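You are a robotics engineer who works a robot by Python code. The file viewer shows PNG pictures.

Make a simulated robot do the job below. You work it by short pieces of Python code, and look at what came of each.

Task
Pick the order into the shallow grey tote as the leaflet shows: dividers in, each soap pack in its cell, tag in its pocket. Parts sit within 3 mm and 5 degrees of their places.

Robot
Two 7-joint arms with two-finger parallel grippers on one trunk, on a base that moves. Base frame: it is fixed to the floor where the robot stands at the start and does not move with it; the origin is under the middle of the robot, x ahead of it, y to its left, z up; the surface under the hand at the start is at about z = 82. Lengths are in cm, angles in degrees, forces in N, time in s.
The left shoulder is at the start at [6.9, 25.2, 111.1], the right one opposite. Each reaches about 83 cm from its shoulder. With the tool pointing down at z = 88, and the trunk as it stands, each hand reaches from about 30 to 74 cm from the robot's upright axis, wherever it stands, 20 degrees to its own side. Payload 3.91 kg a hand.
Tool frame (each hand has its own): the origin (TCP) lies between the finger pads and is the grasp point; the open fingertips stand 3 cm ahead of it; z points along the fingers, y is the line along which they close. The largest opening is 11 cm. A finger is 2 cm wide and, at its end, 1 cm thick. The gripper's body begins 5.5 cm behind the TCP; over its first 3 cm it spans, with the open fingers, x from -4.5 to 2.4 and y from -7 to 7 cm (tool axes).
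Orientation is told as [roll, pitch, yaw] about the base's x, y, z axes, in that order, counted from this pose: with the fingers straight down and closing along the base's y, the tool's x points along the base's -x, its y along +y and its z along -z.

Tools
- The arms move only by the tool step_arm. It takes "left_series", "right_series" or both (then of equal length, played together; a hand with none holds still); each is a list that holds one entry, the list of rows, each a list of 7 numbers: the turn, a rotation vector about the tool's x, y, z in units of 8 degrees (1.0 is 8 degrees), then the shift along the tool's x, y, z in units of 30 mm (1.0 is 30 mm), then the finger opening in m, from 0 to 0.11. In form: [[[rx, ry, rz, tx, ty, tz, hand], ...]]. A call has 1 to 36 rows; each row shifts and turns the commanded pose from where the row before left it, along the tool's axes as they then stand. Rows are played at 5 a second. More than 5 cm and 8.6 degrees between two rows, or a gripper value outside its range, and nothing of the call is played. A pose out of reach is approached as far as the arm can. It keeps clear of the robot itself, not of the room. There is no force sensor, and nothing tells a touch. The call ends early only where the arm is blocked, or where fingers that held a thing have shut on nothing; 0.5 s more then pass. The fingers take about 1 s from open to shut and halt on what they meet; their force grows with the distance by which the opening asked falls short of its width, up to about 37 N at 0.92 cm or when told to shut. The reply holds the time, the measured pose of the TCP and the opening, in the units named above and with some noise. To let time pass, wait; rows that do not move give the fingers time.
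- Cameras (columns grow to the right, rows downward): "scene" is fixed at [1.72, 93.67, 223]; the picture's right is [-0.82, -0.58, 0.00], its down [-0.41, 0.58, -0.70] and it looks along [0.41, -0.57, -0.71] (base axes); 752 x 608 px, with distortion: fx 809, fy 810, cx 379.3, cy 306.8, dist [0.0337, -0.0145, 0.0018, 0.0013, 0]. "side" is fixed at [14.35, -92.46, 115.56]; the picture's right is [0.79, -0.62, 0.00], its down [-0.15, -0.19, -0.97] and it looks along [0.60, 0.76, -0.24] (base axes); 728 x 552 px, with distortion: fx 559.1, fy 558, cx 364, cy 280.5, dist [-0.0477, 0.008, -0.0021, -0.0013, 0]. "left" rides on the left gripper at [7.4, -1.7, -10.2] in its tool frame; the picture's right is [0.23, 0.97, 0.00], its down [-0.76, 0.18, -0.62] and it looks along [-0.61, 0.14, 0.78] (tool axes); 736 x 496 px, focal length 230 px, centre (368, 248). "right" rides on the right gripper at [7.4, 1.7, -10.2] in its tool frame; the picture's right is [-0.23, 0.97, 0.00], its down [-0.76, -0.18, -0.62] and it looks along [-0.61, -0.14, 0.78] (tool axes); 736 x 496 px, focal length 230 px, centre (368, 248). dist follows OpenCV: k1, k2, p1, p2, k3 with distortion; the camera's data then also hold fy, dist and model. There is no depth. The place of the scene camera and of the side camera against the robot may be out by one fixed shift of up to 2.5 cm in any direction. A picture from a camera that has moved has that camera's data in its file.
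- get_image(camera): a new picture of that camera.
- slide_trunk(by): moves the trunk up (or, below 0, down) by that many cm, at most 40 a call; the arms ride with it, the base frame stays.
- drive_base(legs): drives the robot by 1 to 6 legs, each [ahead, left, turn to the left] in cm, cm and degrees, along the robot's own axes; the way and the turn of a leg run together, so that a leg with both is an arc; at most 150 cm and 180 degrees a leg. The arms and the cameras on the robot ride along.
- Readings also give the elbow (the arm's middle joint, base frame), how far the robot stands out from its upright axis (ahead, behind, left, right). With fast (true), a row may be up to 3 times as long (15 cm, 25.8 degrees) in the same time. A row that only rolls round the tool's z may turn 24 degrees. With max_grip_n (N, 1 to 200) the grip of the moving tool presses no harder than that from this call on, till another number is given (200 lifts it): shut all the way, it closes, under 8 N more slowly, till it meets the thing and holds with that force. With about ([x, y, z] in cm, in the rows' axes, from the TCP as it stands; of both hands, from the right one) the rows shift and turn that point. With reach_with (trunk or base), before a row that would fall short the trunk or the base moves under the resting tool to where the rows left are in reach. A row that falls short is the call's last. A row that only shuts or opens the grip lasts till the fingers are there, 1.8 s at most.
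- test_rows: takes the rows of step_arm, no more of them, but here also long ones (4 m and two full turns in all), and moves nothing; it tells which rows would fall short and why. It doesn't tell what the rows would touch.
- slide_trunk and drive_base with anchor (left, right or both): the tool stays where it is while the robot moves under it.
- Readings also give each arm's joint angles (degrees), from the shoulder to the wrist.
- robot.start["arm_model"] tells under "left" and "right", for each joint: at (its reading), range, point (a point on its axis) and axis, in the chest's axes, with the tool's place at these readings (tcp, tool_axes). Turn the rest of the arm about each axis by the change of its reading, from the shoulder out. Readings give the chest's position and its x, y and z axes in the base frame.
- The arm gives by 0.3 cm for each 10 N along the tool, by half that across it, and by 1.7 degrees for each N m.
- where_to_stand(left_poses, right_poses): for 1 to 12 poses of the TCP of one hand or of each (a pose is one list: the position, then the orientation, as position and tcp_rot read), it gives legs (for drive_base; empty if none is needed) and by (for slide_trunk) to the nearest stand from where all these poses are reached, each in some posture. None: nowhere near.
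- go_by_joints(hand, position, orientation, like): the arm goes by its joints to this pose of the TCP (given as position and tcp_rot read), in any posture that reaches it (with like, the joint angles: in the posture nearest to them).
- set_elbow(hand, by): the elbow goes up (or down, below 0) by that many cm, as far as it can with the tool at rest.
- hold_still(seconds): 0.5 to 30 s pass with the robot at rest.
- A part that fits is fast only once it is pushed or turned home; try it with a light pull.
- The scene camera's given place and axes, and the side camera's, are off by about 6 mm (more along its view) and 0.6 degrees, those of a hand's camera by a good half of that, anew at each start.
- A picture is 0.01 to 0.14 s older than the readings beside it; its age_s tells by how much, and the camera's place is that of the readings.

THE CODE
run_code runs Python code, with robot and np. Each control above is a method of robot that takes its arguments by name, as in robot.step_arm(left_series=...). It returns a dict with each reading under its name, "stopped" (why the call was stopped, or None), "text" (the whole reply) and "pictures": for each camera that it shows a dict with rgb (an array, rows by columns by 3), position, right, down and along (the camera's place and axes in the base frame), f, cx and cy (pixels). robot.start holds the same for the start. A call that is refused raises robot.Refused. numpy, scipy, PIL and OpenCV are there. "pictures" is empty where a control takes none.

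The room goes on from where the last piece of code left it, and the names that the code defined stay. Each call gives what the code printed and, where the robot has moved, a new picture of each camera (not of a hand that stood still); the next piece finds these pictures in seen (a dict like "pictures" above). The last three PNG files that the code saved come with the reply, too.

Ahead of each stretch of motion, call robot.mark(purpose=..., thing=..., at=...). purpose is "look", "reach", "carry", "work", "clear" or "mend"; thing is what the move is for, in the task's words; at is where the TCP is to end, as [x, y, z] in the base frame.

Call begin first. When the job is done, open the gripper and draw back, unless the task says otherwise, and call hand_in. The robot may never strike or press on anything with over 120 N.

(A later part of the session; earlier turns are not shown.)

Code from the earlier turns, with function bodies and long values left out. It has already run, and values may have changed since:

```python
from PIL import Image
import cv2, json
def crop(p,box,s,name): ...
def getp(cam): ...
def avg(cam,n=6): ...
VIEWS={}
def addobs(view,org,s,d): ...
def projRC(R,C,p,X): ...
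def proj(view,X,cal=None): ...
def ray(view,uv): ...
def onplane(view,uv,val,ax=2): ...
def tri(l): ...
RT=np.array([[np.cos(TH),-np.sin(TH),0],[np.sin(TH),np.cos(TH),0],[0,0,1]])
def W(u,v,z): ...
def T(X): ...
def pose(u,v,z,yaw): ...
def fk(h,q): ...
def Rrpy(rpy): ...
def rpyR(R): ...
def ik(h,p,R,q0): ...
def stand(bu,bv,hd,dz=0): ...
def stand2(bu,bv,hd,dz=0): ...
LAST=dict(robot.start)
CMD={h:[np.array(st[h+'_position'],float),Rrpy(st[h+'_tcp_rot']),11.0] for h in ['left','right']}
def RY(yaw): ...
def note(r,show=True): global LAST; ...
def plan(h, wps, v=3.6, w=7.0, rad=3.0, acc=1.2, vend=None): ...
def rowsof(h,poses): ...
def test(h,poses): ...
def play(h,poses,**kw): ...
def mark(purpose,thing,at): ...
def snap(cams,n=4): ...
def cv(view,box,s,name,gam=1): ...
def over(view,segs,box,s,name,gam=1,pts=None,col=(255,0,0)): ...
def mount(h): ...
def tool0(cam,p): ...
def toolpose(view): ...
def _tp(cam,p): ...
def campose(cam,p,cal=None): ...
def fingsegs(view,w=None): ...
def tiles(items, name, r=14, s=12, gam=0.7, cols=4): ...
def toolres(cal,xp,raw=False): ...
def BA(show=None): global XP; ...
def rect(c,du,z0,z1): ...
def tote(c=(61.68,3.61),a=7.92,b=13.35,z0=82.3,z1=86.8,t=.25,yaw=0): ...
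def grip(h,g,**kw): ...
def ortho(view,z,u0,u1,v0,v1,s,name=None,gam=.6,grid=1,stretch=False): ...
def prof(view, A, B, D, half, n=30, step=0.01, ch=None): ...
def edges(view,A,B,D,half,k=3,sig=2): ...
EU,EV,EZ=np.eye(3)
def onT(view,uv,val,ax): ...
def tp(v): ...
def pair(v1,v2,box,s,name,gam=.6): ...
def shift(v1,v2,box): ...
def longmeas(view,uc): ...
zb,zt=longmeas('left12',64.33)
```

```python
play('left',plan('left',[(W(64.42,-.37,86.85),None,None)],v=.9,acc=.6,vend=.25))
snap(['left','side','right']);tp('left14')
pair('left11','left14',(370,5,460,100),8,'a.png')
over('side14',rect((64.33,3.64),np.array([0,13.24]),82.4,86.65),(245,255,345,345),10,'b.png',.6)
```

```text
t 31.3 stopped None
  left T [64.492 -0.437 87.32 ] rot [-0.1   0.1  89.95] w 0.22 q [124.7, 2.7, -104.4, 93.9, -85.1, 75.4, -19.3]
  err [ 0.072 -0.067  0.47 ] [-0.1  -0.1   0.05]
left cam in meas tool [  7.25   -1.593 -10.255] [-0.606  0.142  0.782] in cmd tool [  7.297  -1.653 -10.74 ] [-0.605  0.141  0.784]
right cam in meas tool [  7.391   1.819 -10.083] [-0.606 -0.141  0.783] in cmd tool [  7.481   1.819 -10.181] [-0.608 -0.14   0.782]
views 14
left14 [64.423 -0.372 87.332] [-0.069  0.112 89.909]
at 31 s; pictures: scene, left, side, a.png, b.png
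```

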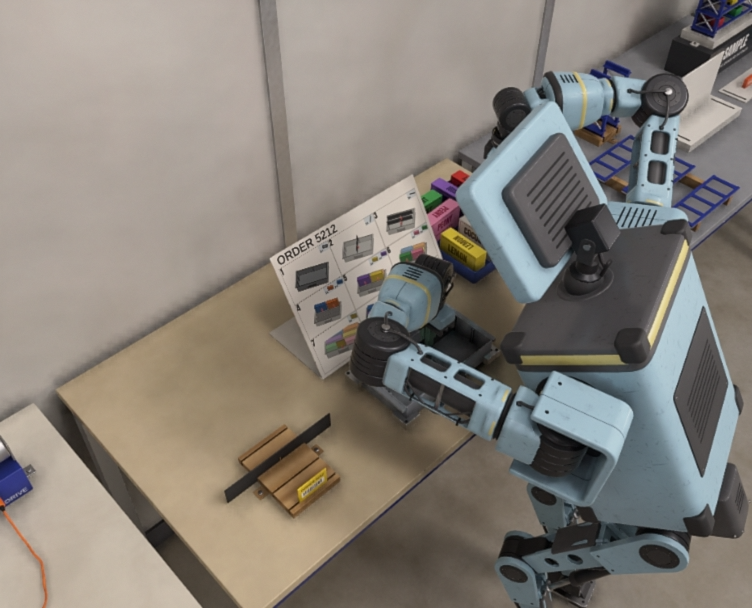

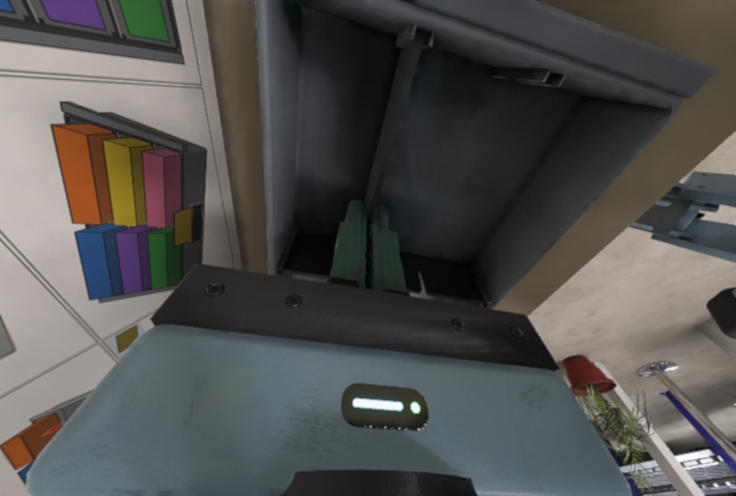

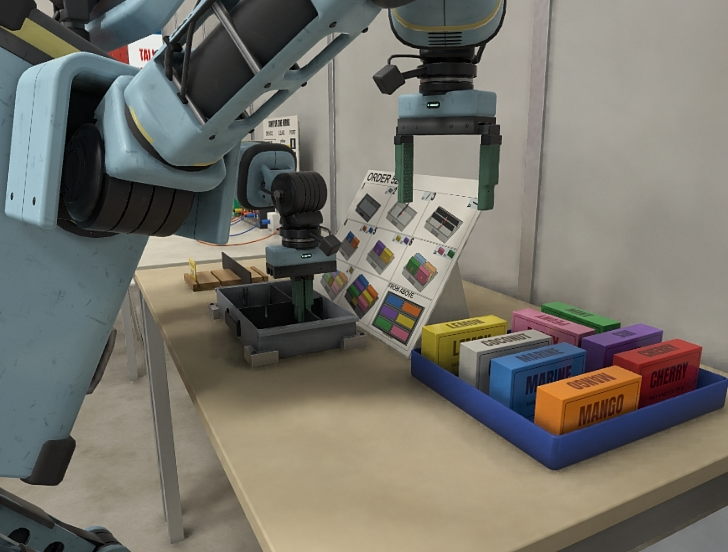

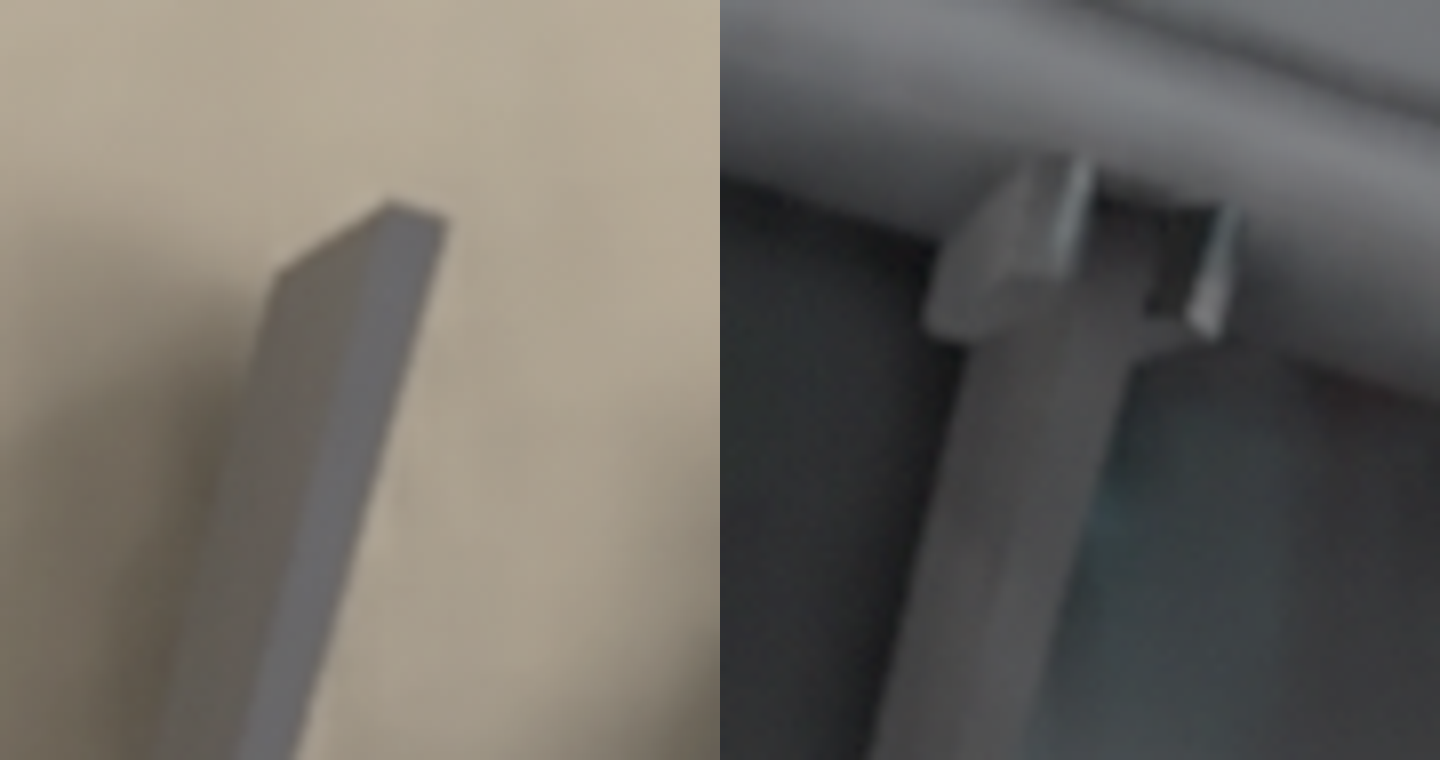

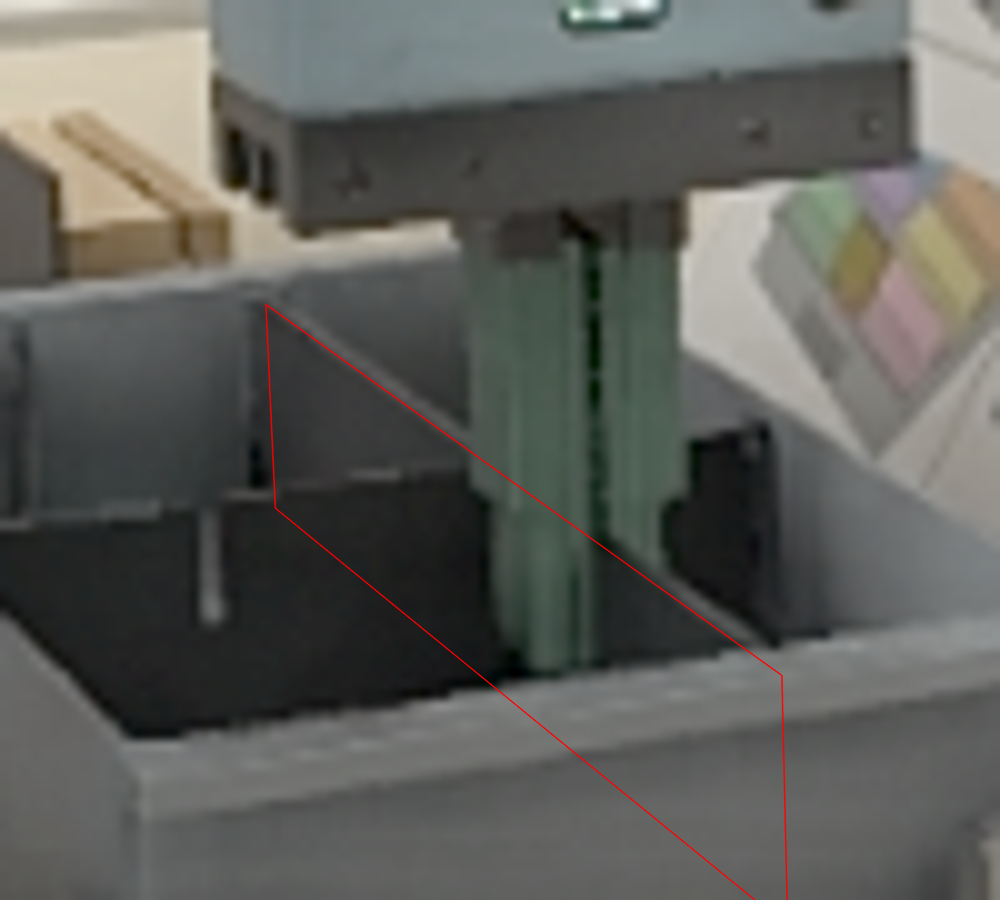

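```python
mark('clear','long divider',W(64.42,-.37,94))
play('left',[(W(64.42,-.37,87.2),CMD['left'][1],0)]); grip('left',2.6)
gL=W(63.66,38.7,87.4)
mark('reach','long divider',gL)
play('left',plan('left',[(W(64.42,-.37,94),None,None),(W(63.66,38.7,94),RY(90),None),(gL,None,None)],rad=3,vend=.8))
snap(['left']);tp('left15')
pair('left10','left15',(320,5,460,260),5,'a.png')
```

```text
t 31.8 stopped None
  left T [64.502 -0.435 87.32 ] rot [ 0.    0.1  89.95] w 0.22 q [124.7, 2.8, -104.4, 93.9, -85.0, 75.5, -19.4]
  err [ 0.082 -0.065  0.12 ] [-0.1   0.    0.05]
t 32.4 stopped None
  left T [64.568 -0.463 87.33 ] rot [ 0.    0.1  90.05] w 2.64 q [124.6, 2.8, -104.5, 93.9, -85.1, 75.4, -19.3]
  err [ 0.148 -0.093  0.13 ] [-0.1   0.    0.15]
t 36.7 stopped None
  left T [63.56  38.732 87.4  ] rot [ 0.1   0.1  89.95] w 2.64 q [124.9, 49.5, -107.2, 91.4, -86.2, 77.3, -68.4]
  err [-0.1    0.032  0.   ] [-0.1   0.1  -0.05]
left cam in meas tool [  7.521  -1.631 -10.23 ] [-0.608  0.14   0.782] in cmd tool [  7.472  -1.542 -10.24 ] [-0.606  0.141  0.783]
views 15
left15 [63.517 38.666 87.402] [ 0.047  0.063 89.916]
at 37 s; pictures: scene, left, side, a.png
```

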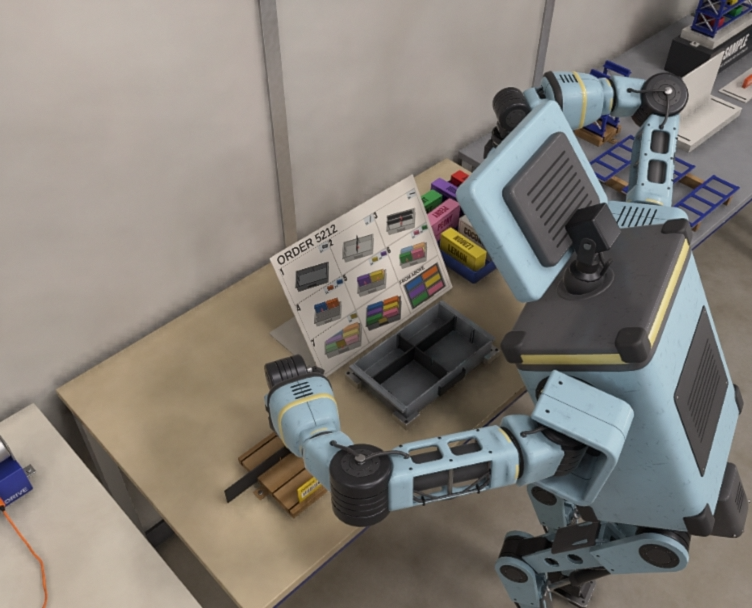

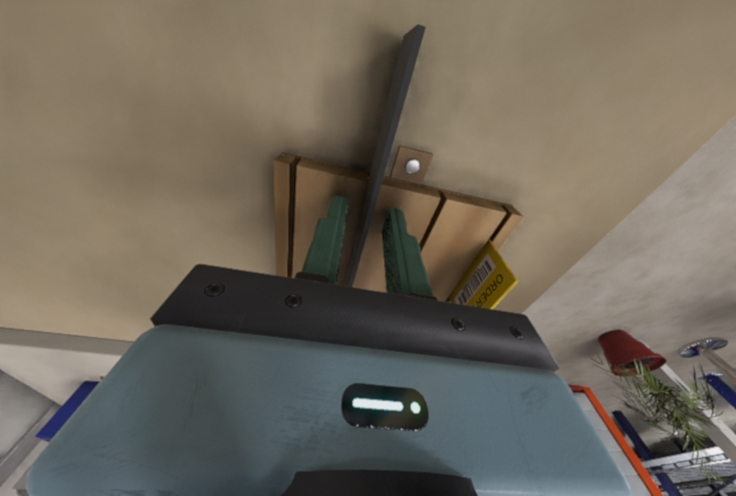

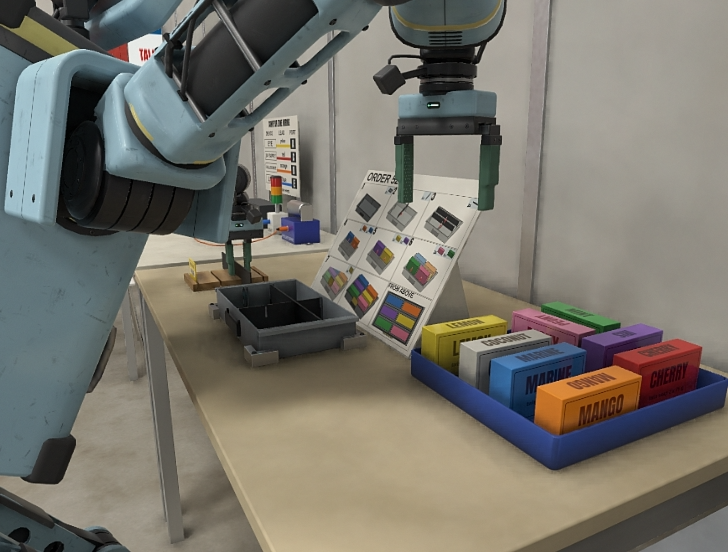

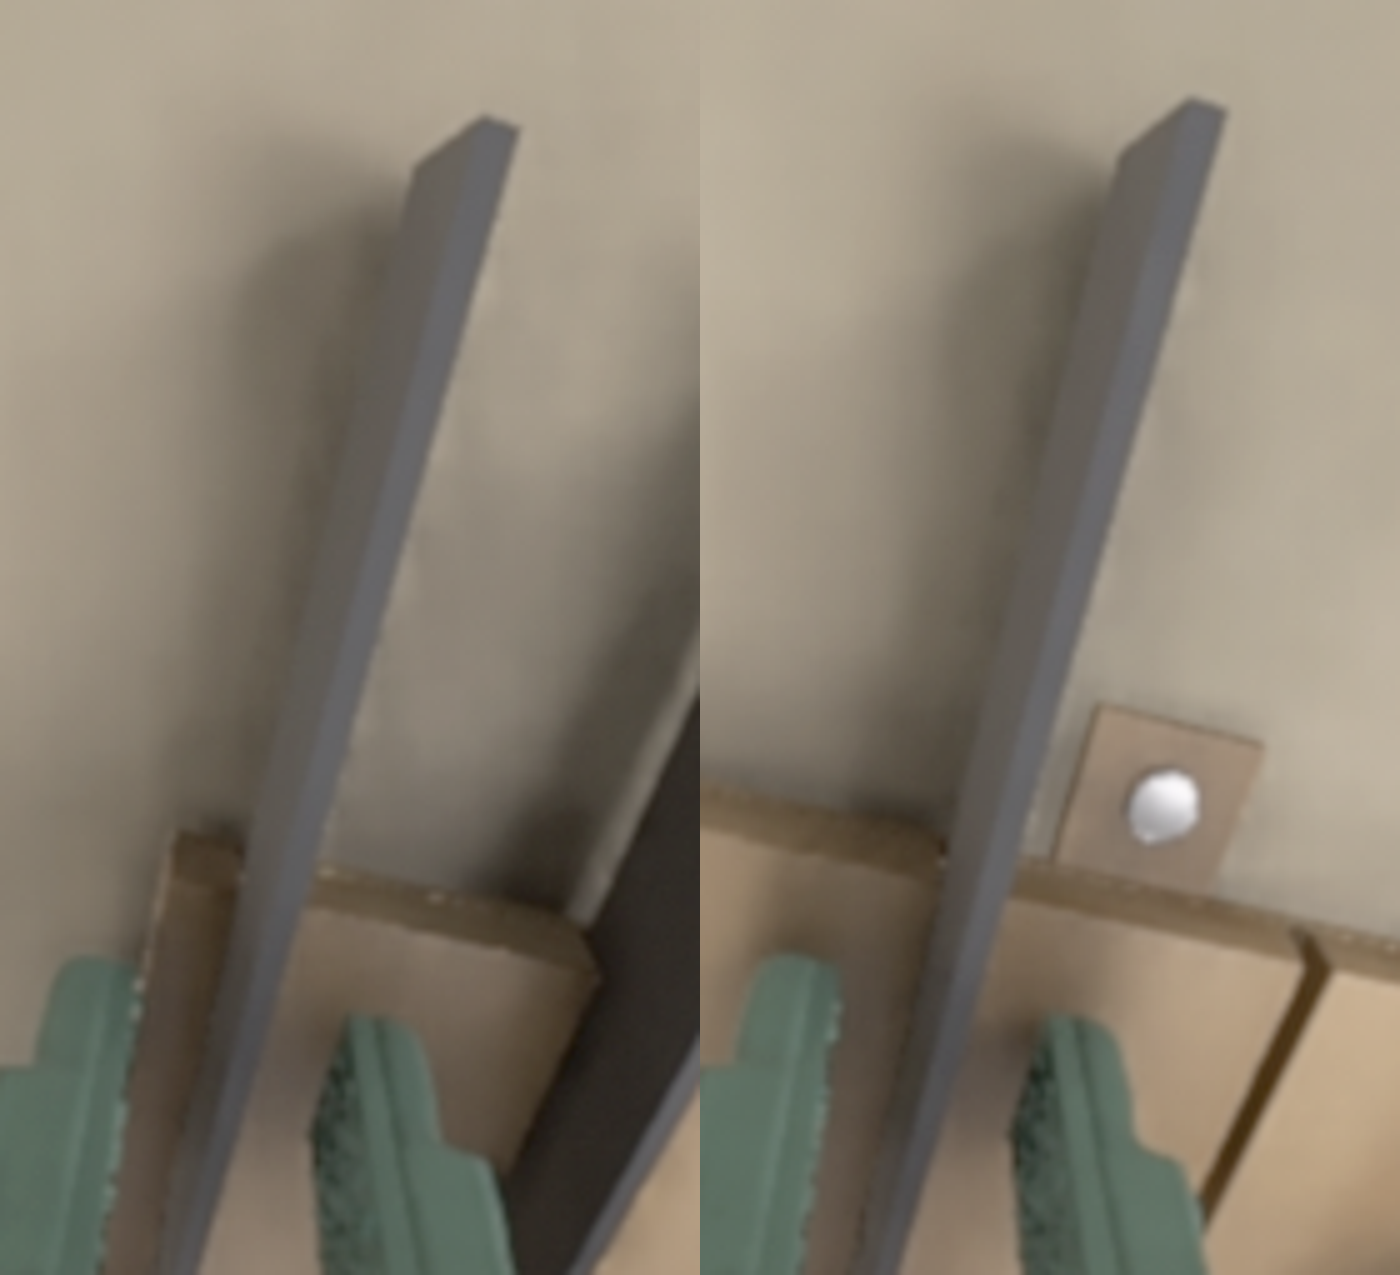

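```python
grip('left',0)
assert LAST['left_width']<0.8
snap(['left'])
mark('carry','long divider',W(59.06,-.29,87.3))
play('left',plan('left',[(W(63.66,38.7,95.5),None,None),(W(59.06,-.29,95.5),RY(89.9),None),(W(59.06,-.29,92.7),None,None)],rad=2.5,vend=.7))
snap(['left','side','right']);tp('left17')
zb,zt=longmeas('left17',58.96)
pair('left16','left17',(370,5,460,100),8,'a.png')
_=ortho('left17',86.8,57.5,66,-11.3,-8,150,'b.png',stretch=True,grid=.5)
over('side17',rect((58.96,3.64),np.array([0,13.24]),87.8,92.05),(215,245,335,335),10,'c.png',.6)
```

```text
t 37.2 stopped None
  left T [63.572 38.724 87.4  ] rot [ 0.1   0.1  89.95] w 0.25 q [124.9, 49.5, -107.2, 91.4, -86.2, 77.3, -68.4]
  err [-0.088  0.024  0.   ] [-0.1   0.1  -0.05]
left cam in meas tool [  7.521  -1.631 -10.23 ] [-0.608  0.14   0.782] in cmd tool [  7.48   -1.554 -10.24 ] [-0.606  0.141  0.782]
views 16
t 41.2 stopped None
  left T [59.127 -0.261 92.68 ] rot [ 0.1   0.1  89.95] w 0.21 q [131.0, 6.9, -100.4, 107.2, -80.9, 77.9, -10.9]
  err [ 0.067  0.029 -0.02 ] [-0.1   0.1   0.05]
left cam in meas tool [  7.382  -1.766 -10.35 ] [-0.607  0.141  0.782] in cmd tool [  7.333  -1.857 -10.34 ] [-0.606  0.143  0.783]
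right cam in meas tool [  7.398   1.827 -10.07 ] [-0.607 -0.141  0.782] in cmd tool [  7.413   1.8   -10.151] [-0.607 -0.14   0.782]
views 17
left17 [59.149 -0.259 92.741] [ 0.075  0.076 89.918]
-7 back [(70.07, -2.9)] front [(53.48, 1.1)]
-2 back [(69.71, 1.9)] front [(53.55, -1.7)]
1.5 back [(70.08, -2.2)] front [(53.56, -1.4)]
6 back [(69.75, 1.7)] front [(53.53, -1.9)]
8.5 back [(69.72, 1.3)] front [(53.12, -1.4)]
55 side [(-11.06, 2.4), (-10.13, -3.1), (-10.02, 3.4), (-9.78, -1.1), (-9.55, -2.6)]
57 side [(-11.37, 2.2), (-11.05, 3.8), (-10.11, -3.0), (-10.0, 2.6), (-9.31, -2.1)]
61.5 side [(-10.55, 3.1), (-10.46, 3.2), (-10.37, 3.2), (-10.11, -4.3), (-10.01, 3.8)]
66.5 side [(-9.4, 1.6), (-9.24, 1.6)]
-8 div bottom(+u face) [(59.29, -2.5)] top(-u face) [(58.98, 0.8)]
-5 div bottom(+u face) [(59.28, -0.3)] top(-u face) [(59.0, -3.8)]
-1.5 div bottom(+u face) [(59.3, -0.6)] top(-u face) [(59.01, -2.2)]
at 41 s; pictures: scene, left, side, a.png, b.png, c.png
```

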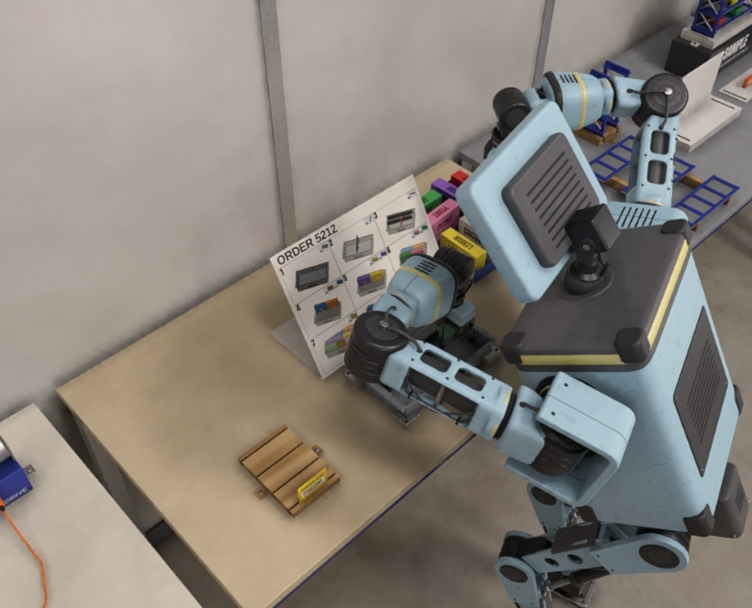

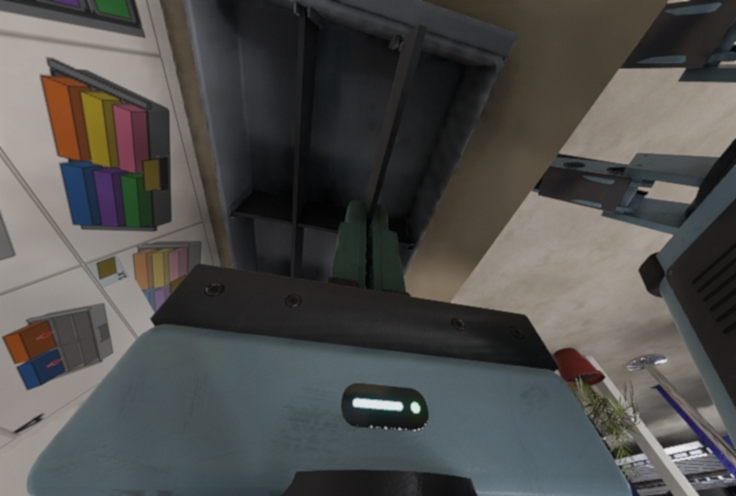

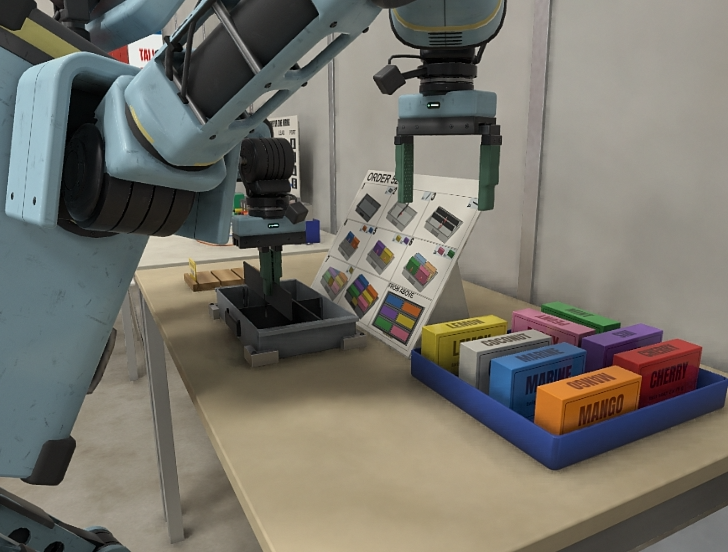

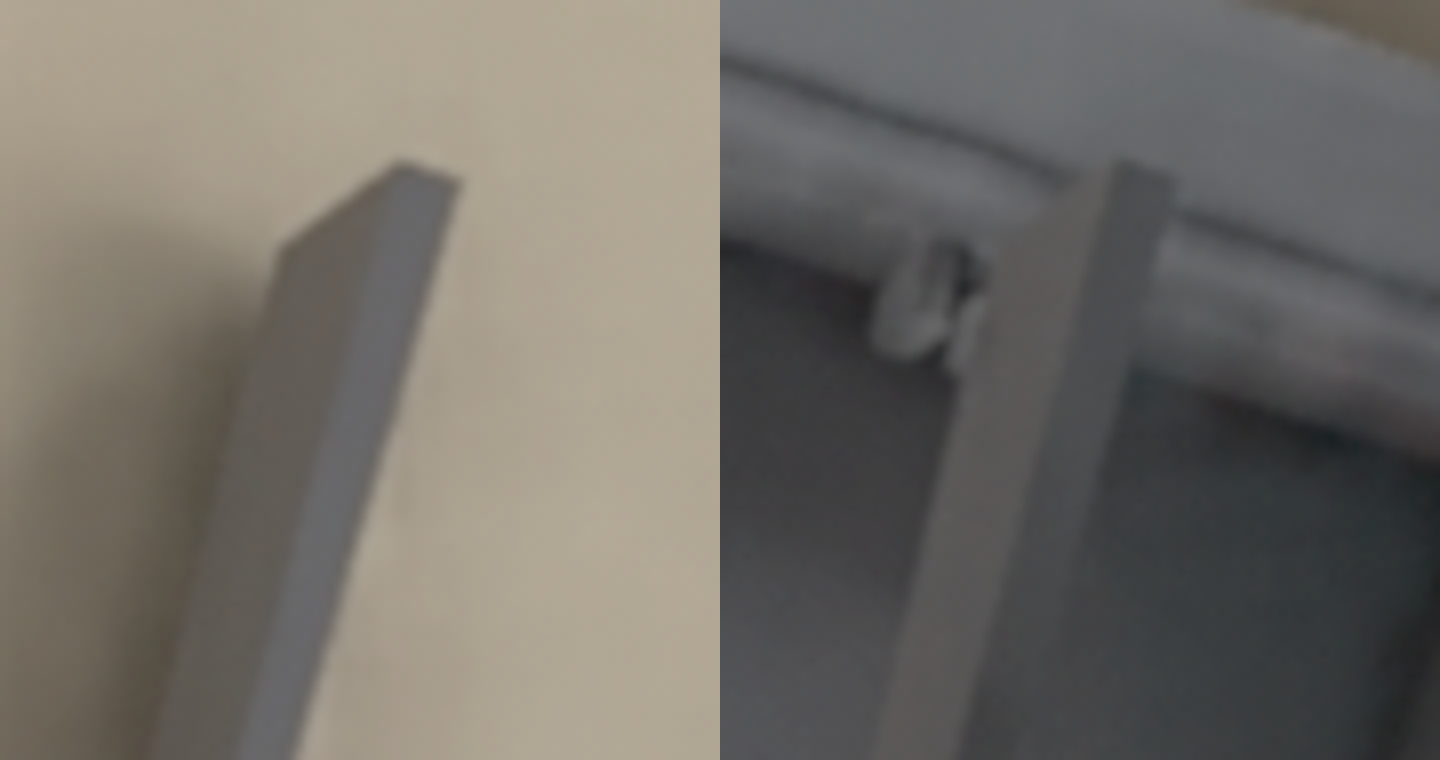

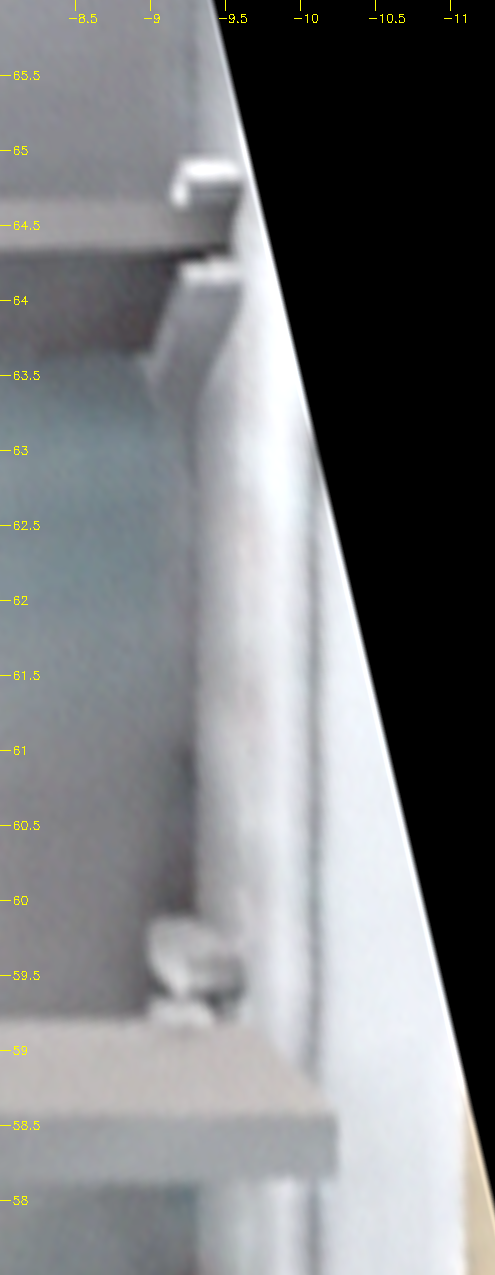

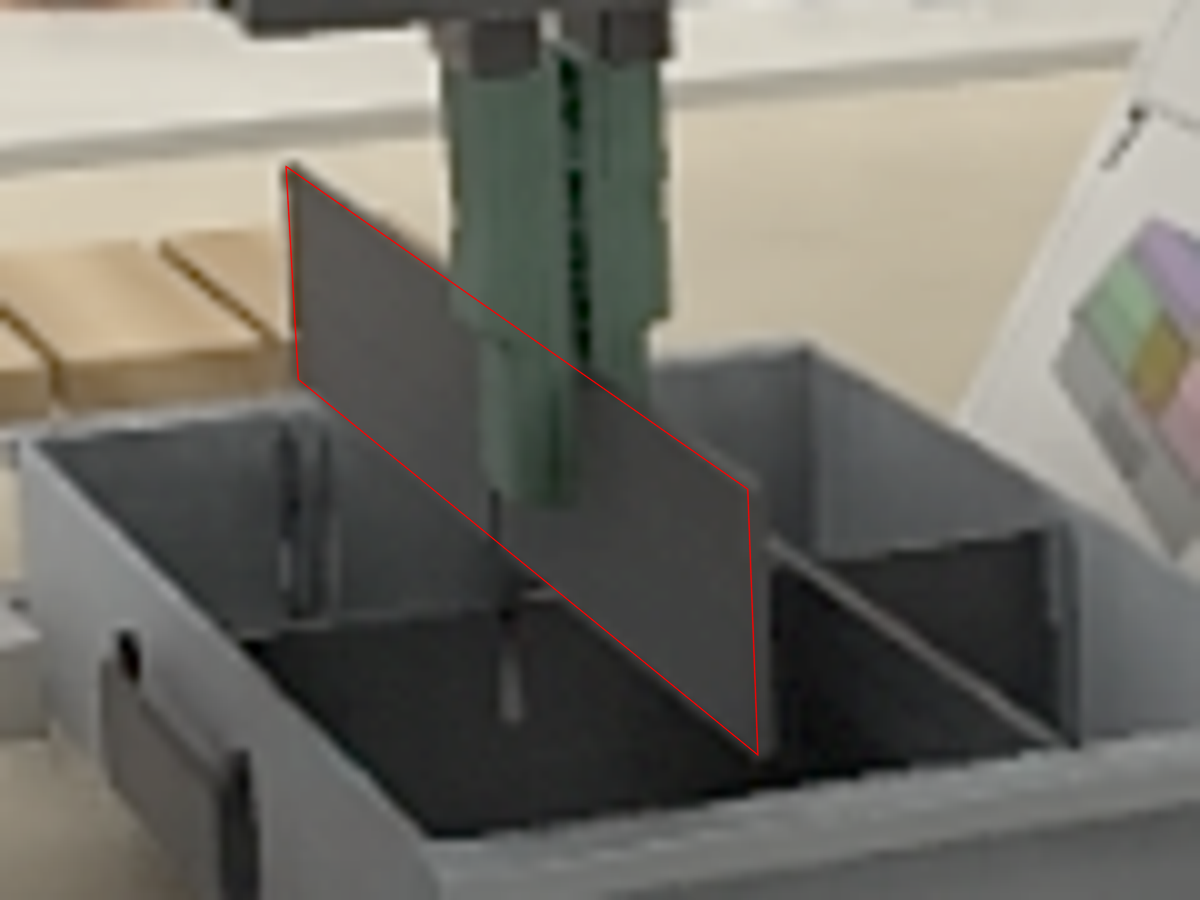

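```python
play('left',plan('left',[(W(59.05,-.26,92.3),None,None),(W(59.05,-.26,86.85),None,None)],v=.8,rad=.2,acc=.4,vend=.25))
snap(['left','side','right']);tp('left18')
pair('left16','left18',(370,5,460,100),8,'a.png')
over('side18',rect((58.96,3.64),np.array([0,13.24]),82.4,86.65),(215,255,345,345),10,'b.png',.6)
```

```text
t 43.3 stopped None
  left T [59.038 -0.279 87.35 ] rot [-0.1   0.2  90.15] w 0.21 q [126.6, 5.5, -105.7, 106.5, -86.8, 73.4, -9.6]
  err [-0.012 -0.019  0.5  ] [-0.2  -0.1   0.25]
left cam in meas tool [  7.545  -1.742 -10.221] [-0.608  0.14   0.782] in cmd tool [  7.52   -1.745 -10.75 ] [-0.604  0.141  0.784]
right cam in meas tool [  7.408   1.829 -10.07 ] [-0.607 -0.141  0.782] in cmd tool [  7.459   1.827 -10.171] [-0.608 -0.141  0.782]
views 18
left18 [59.052 -0.357 87.347] [-0.114  0.174 90.06 ]
at 43 s; pictures: scene, left, side, a.png, b.png
```

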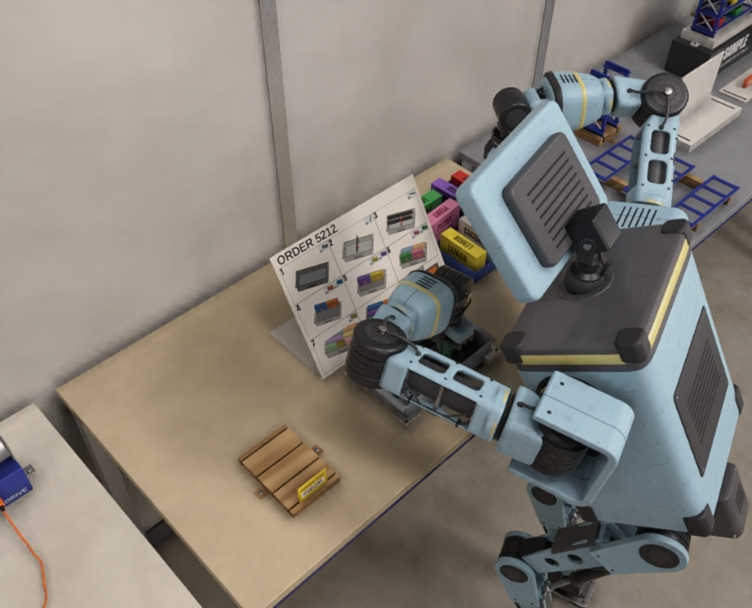

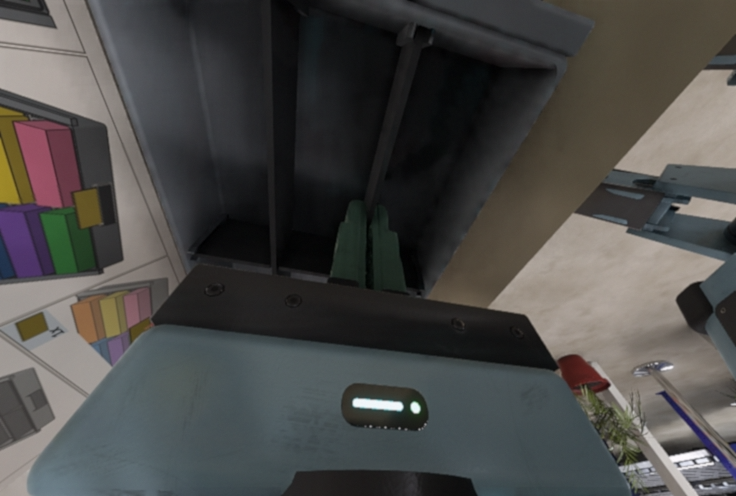

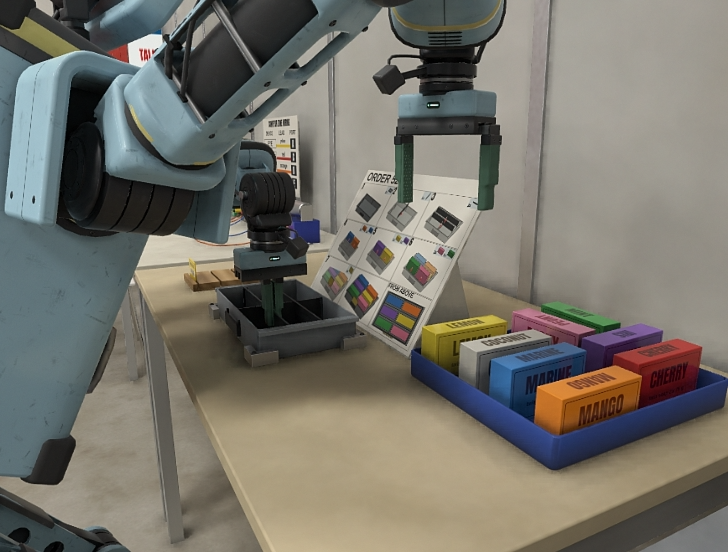

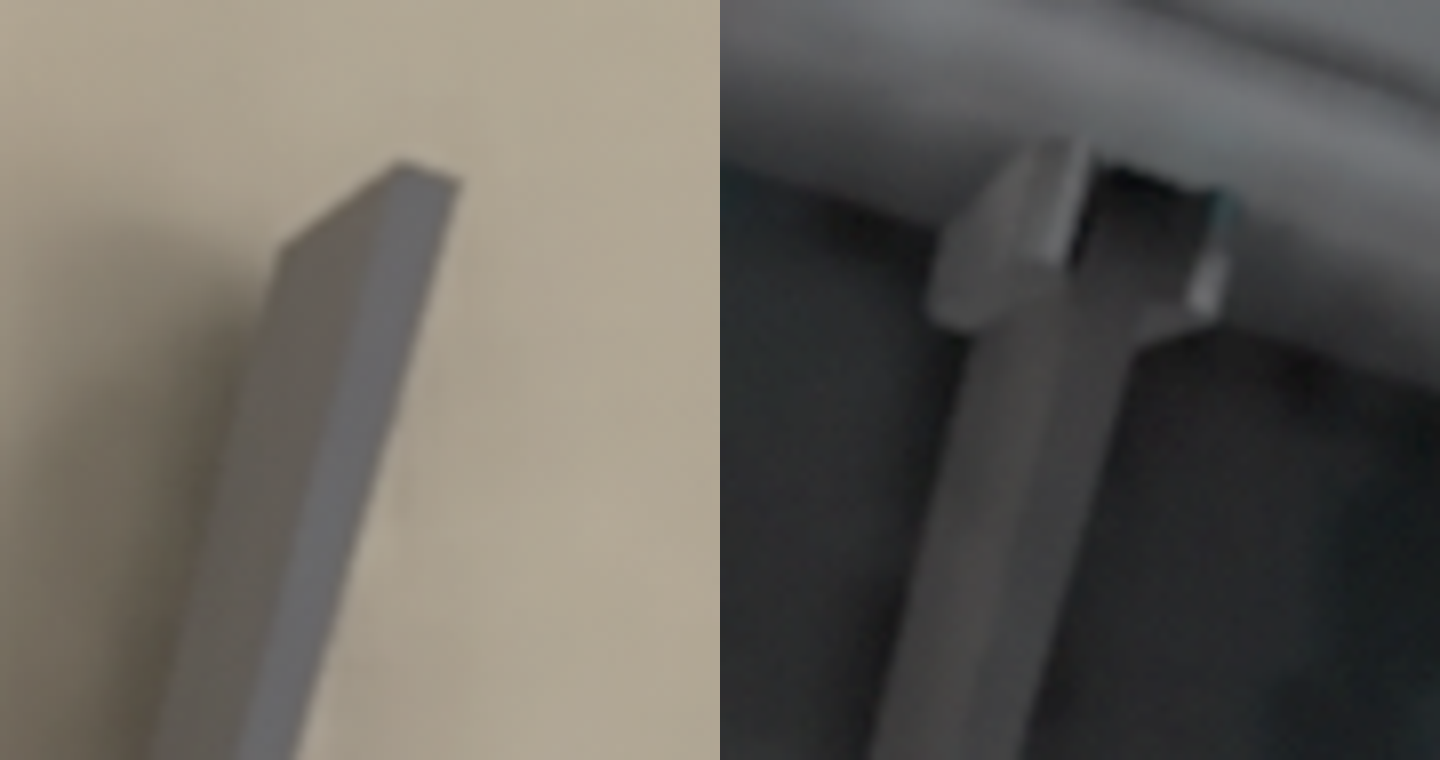

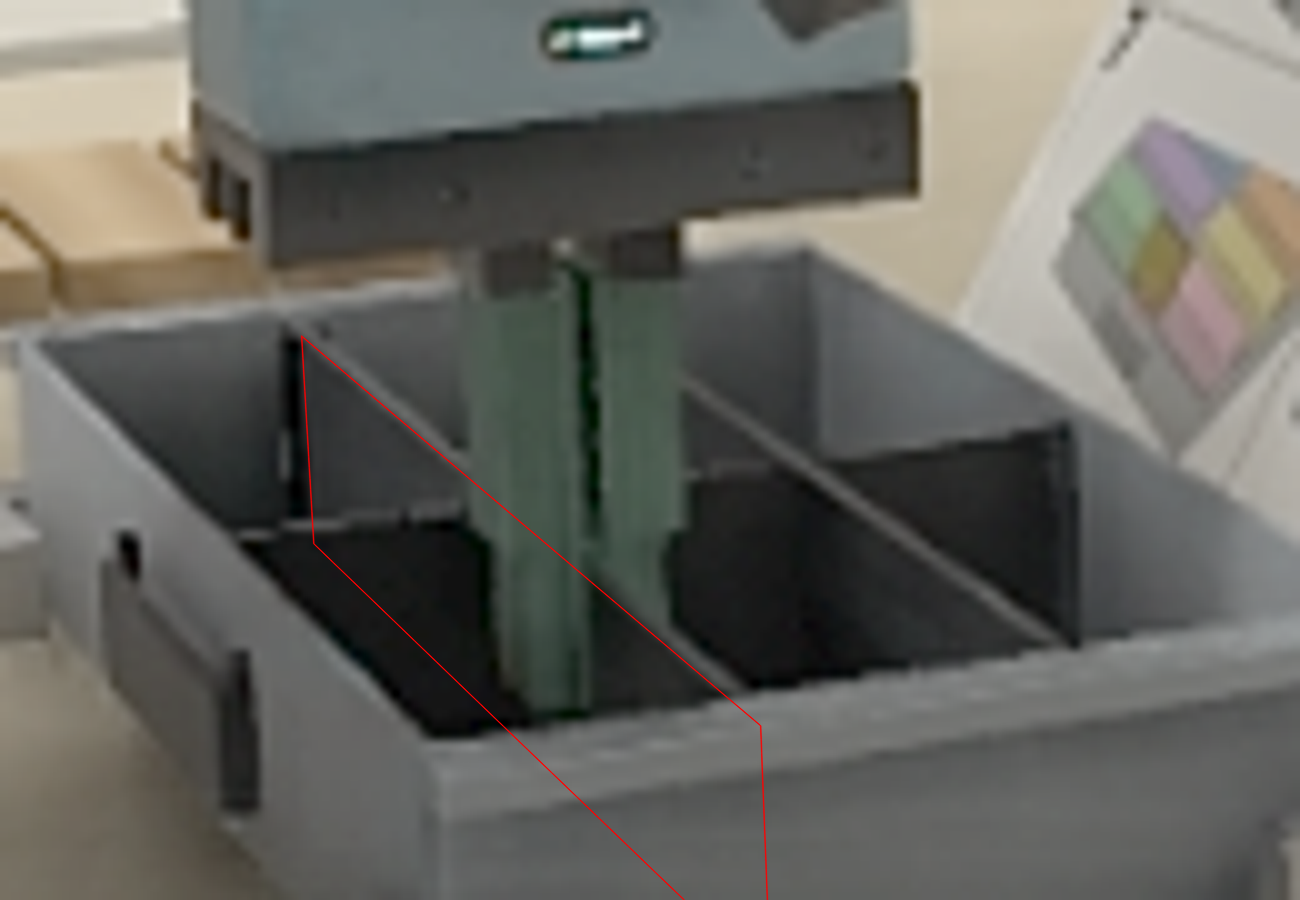

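```python
mark('clear','long divider',W(53.68,42.64,96))
play('left',[(W(59.05,-.26,87.25),CMD['left'][1],0),(W(59.05,-.26,87.25),CMD['left'][1],2.6)])
play('left',plan('left',[(W(59.05,-.26,95),None,None),(W(53.68,42.64,96),RY(90),None)],rad=3,vend=.8))
snap(['left','side','right','scene']);tp('left19')
LO=np.array([74.4,22.3,82.2]);LU=np.array([89.3,22.3,108.4])-LO;LU/=np.linalg.norm(LU)
def leaf(view,a0,a1,b0,b1,s):
    B,A=np.meshgrid(b1-(np.arange(int((b1-b0)*s))+.5)/s,a0+(np.arange(int((a1-a0)*s))+.5)/s,indexing='ij')
    X=(LO+A[...,None]*-EV+B[...,None]*LU).reshape(-1,3)@RT.T
    q=(proj(view,X)-.5).reshape(*A.shape,2).astype(np.float32)
    return cv2.remap(VIEWS[view][1]['rgb'],q[...,0],q[...,1],cv2.INTER_CUBIC)
Image.fromarray(np.vstack([np.hstack([leaf(v,26,43,-1,11,45) for v in l]) for l in(['left7','left12'],['left5','side0'])])).save('a.png')
Image.fromarray(leaf('right2',-1,43,-1,31,35)).save('b.png')
_=ortho('right19',86.65,52,71,-12,19,45,'c.png')
```

```text
t 44.0 stopped None
  left T [58.981 -0.504 87.33 ] rot [-0.1   0.1  89.85] w 2.59 q [126.6, 5.4, -105.8, 106.7, -87.0, 73.3, -9.3]
  err [-0.069 -0.244  0.08 ] [-0.1  -0.1  -0.05]
t 48.1 stopped None
  left T [53.547 42.63  95.92 ] rot [-0.1   0.1  89.85] w 2.59 q [137.0, 68.8, -105.7, 108.1, -83.4, 89.0, -70.7]
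  err [-0.133 -0.01  -0.08 ] [-0.1  -0.1  -0.15]
left cam in meas tool [  7.273  -1.733 -10.304] [-0.606  0.143  0.782] in cmd tool [  7.27   -1.563 -10.24 ] [-0.605  0.14   0.784]
right cam in meas tool [  7.399   1.817 -10.08 ] [-0.607 -0.141  0.782] in cmd tool [  7.414   1.79  -10.131] [-0.607 -0.14   0.782]
views 19
left19 [53.547 42.682 95.956] [-0.08   0.117 89.84 ]
at 48 s; pictures: scene, left, side, a.png, b.png, c.png
```

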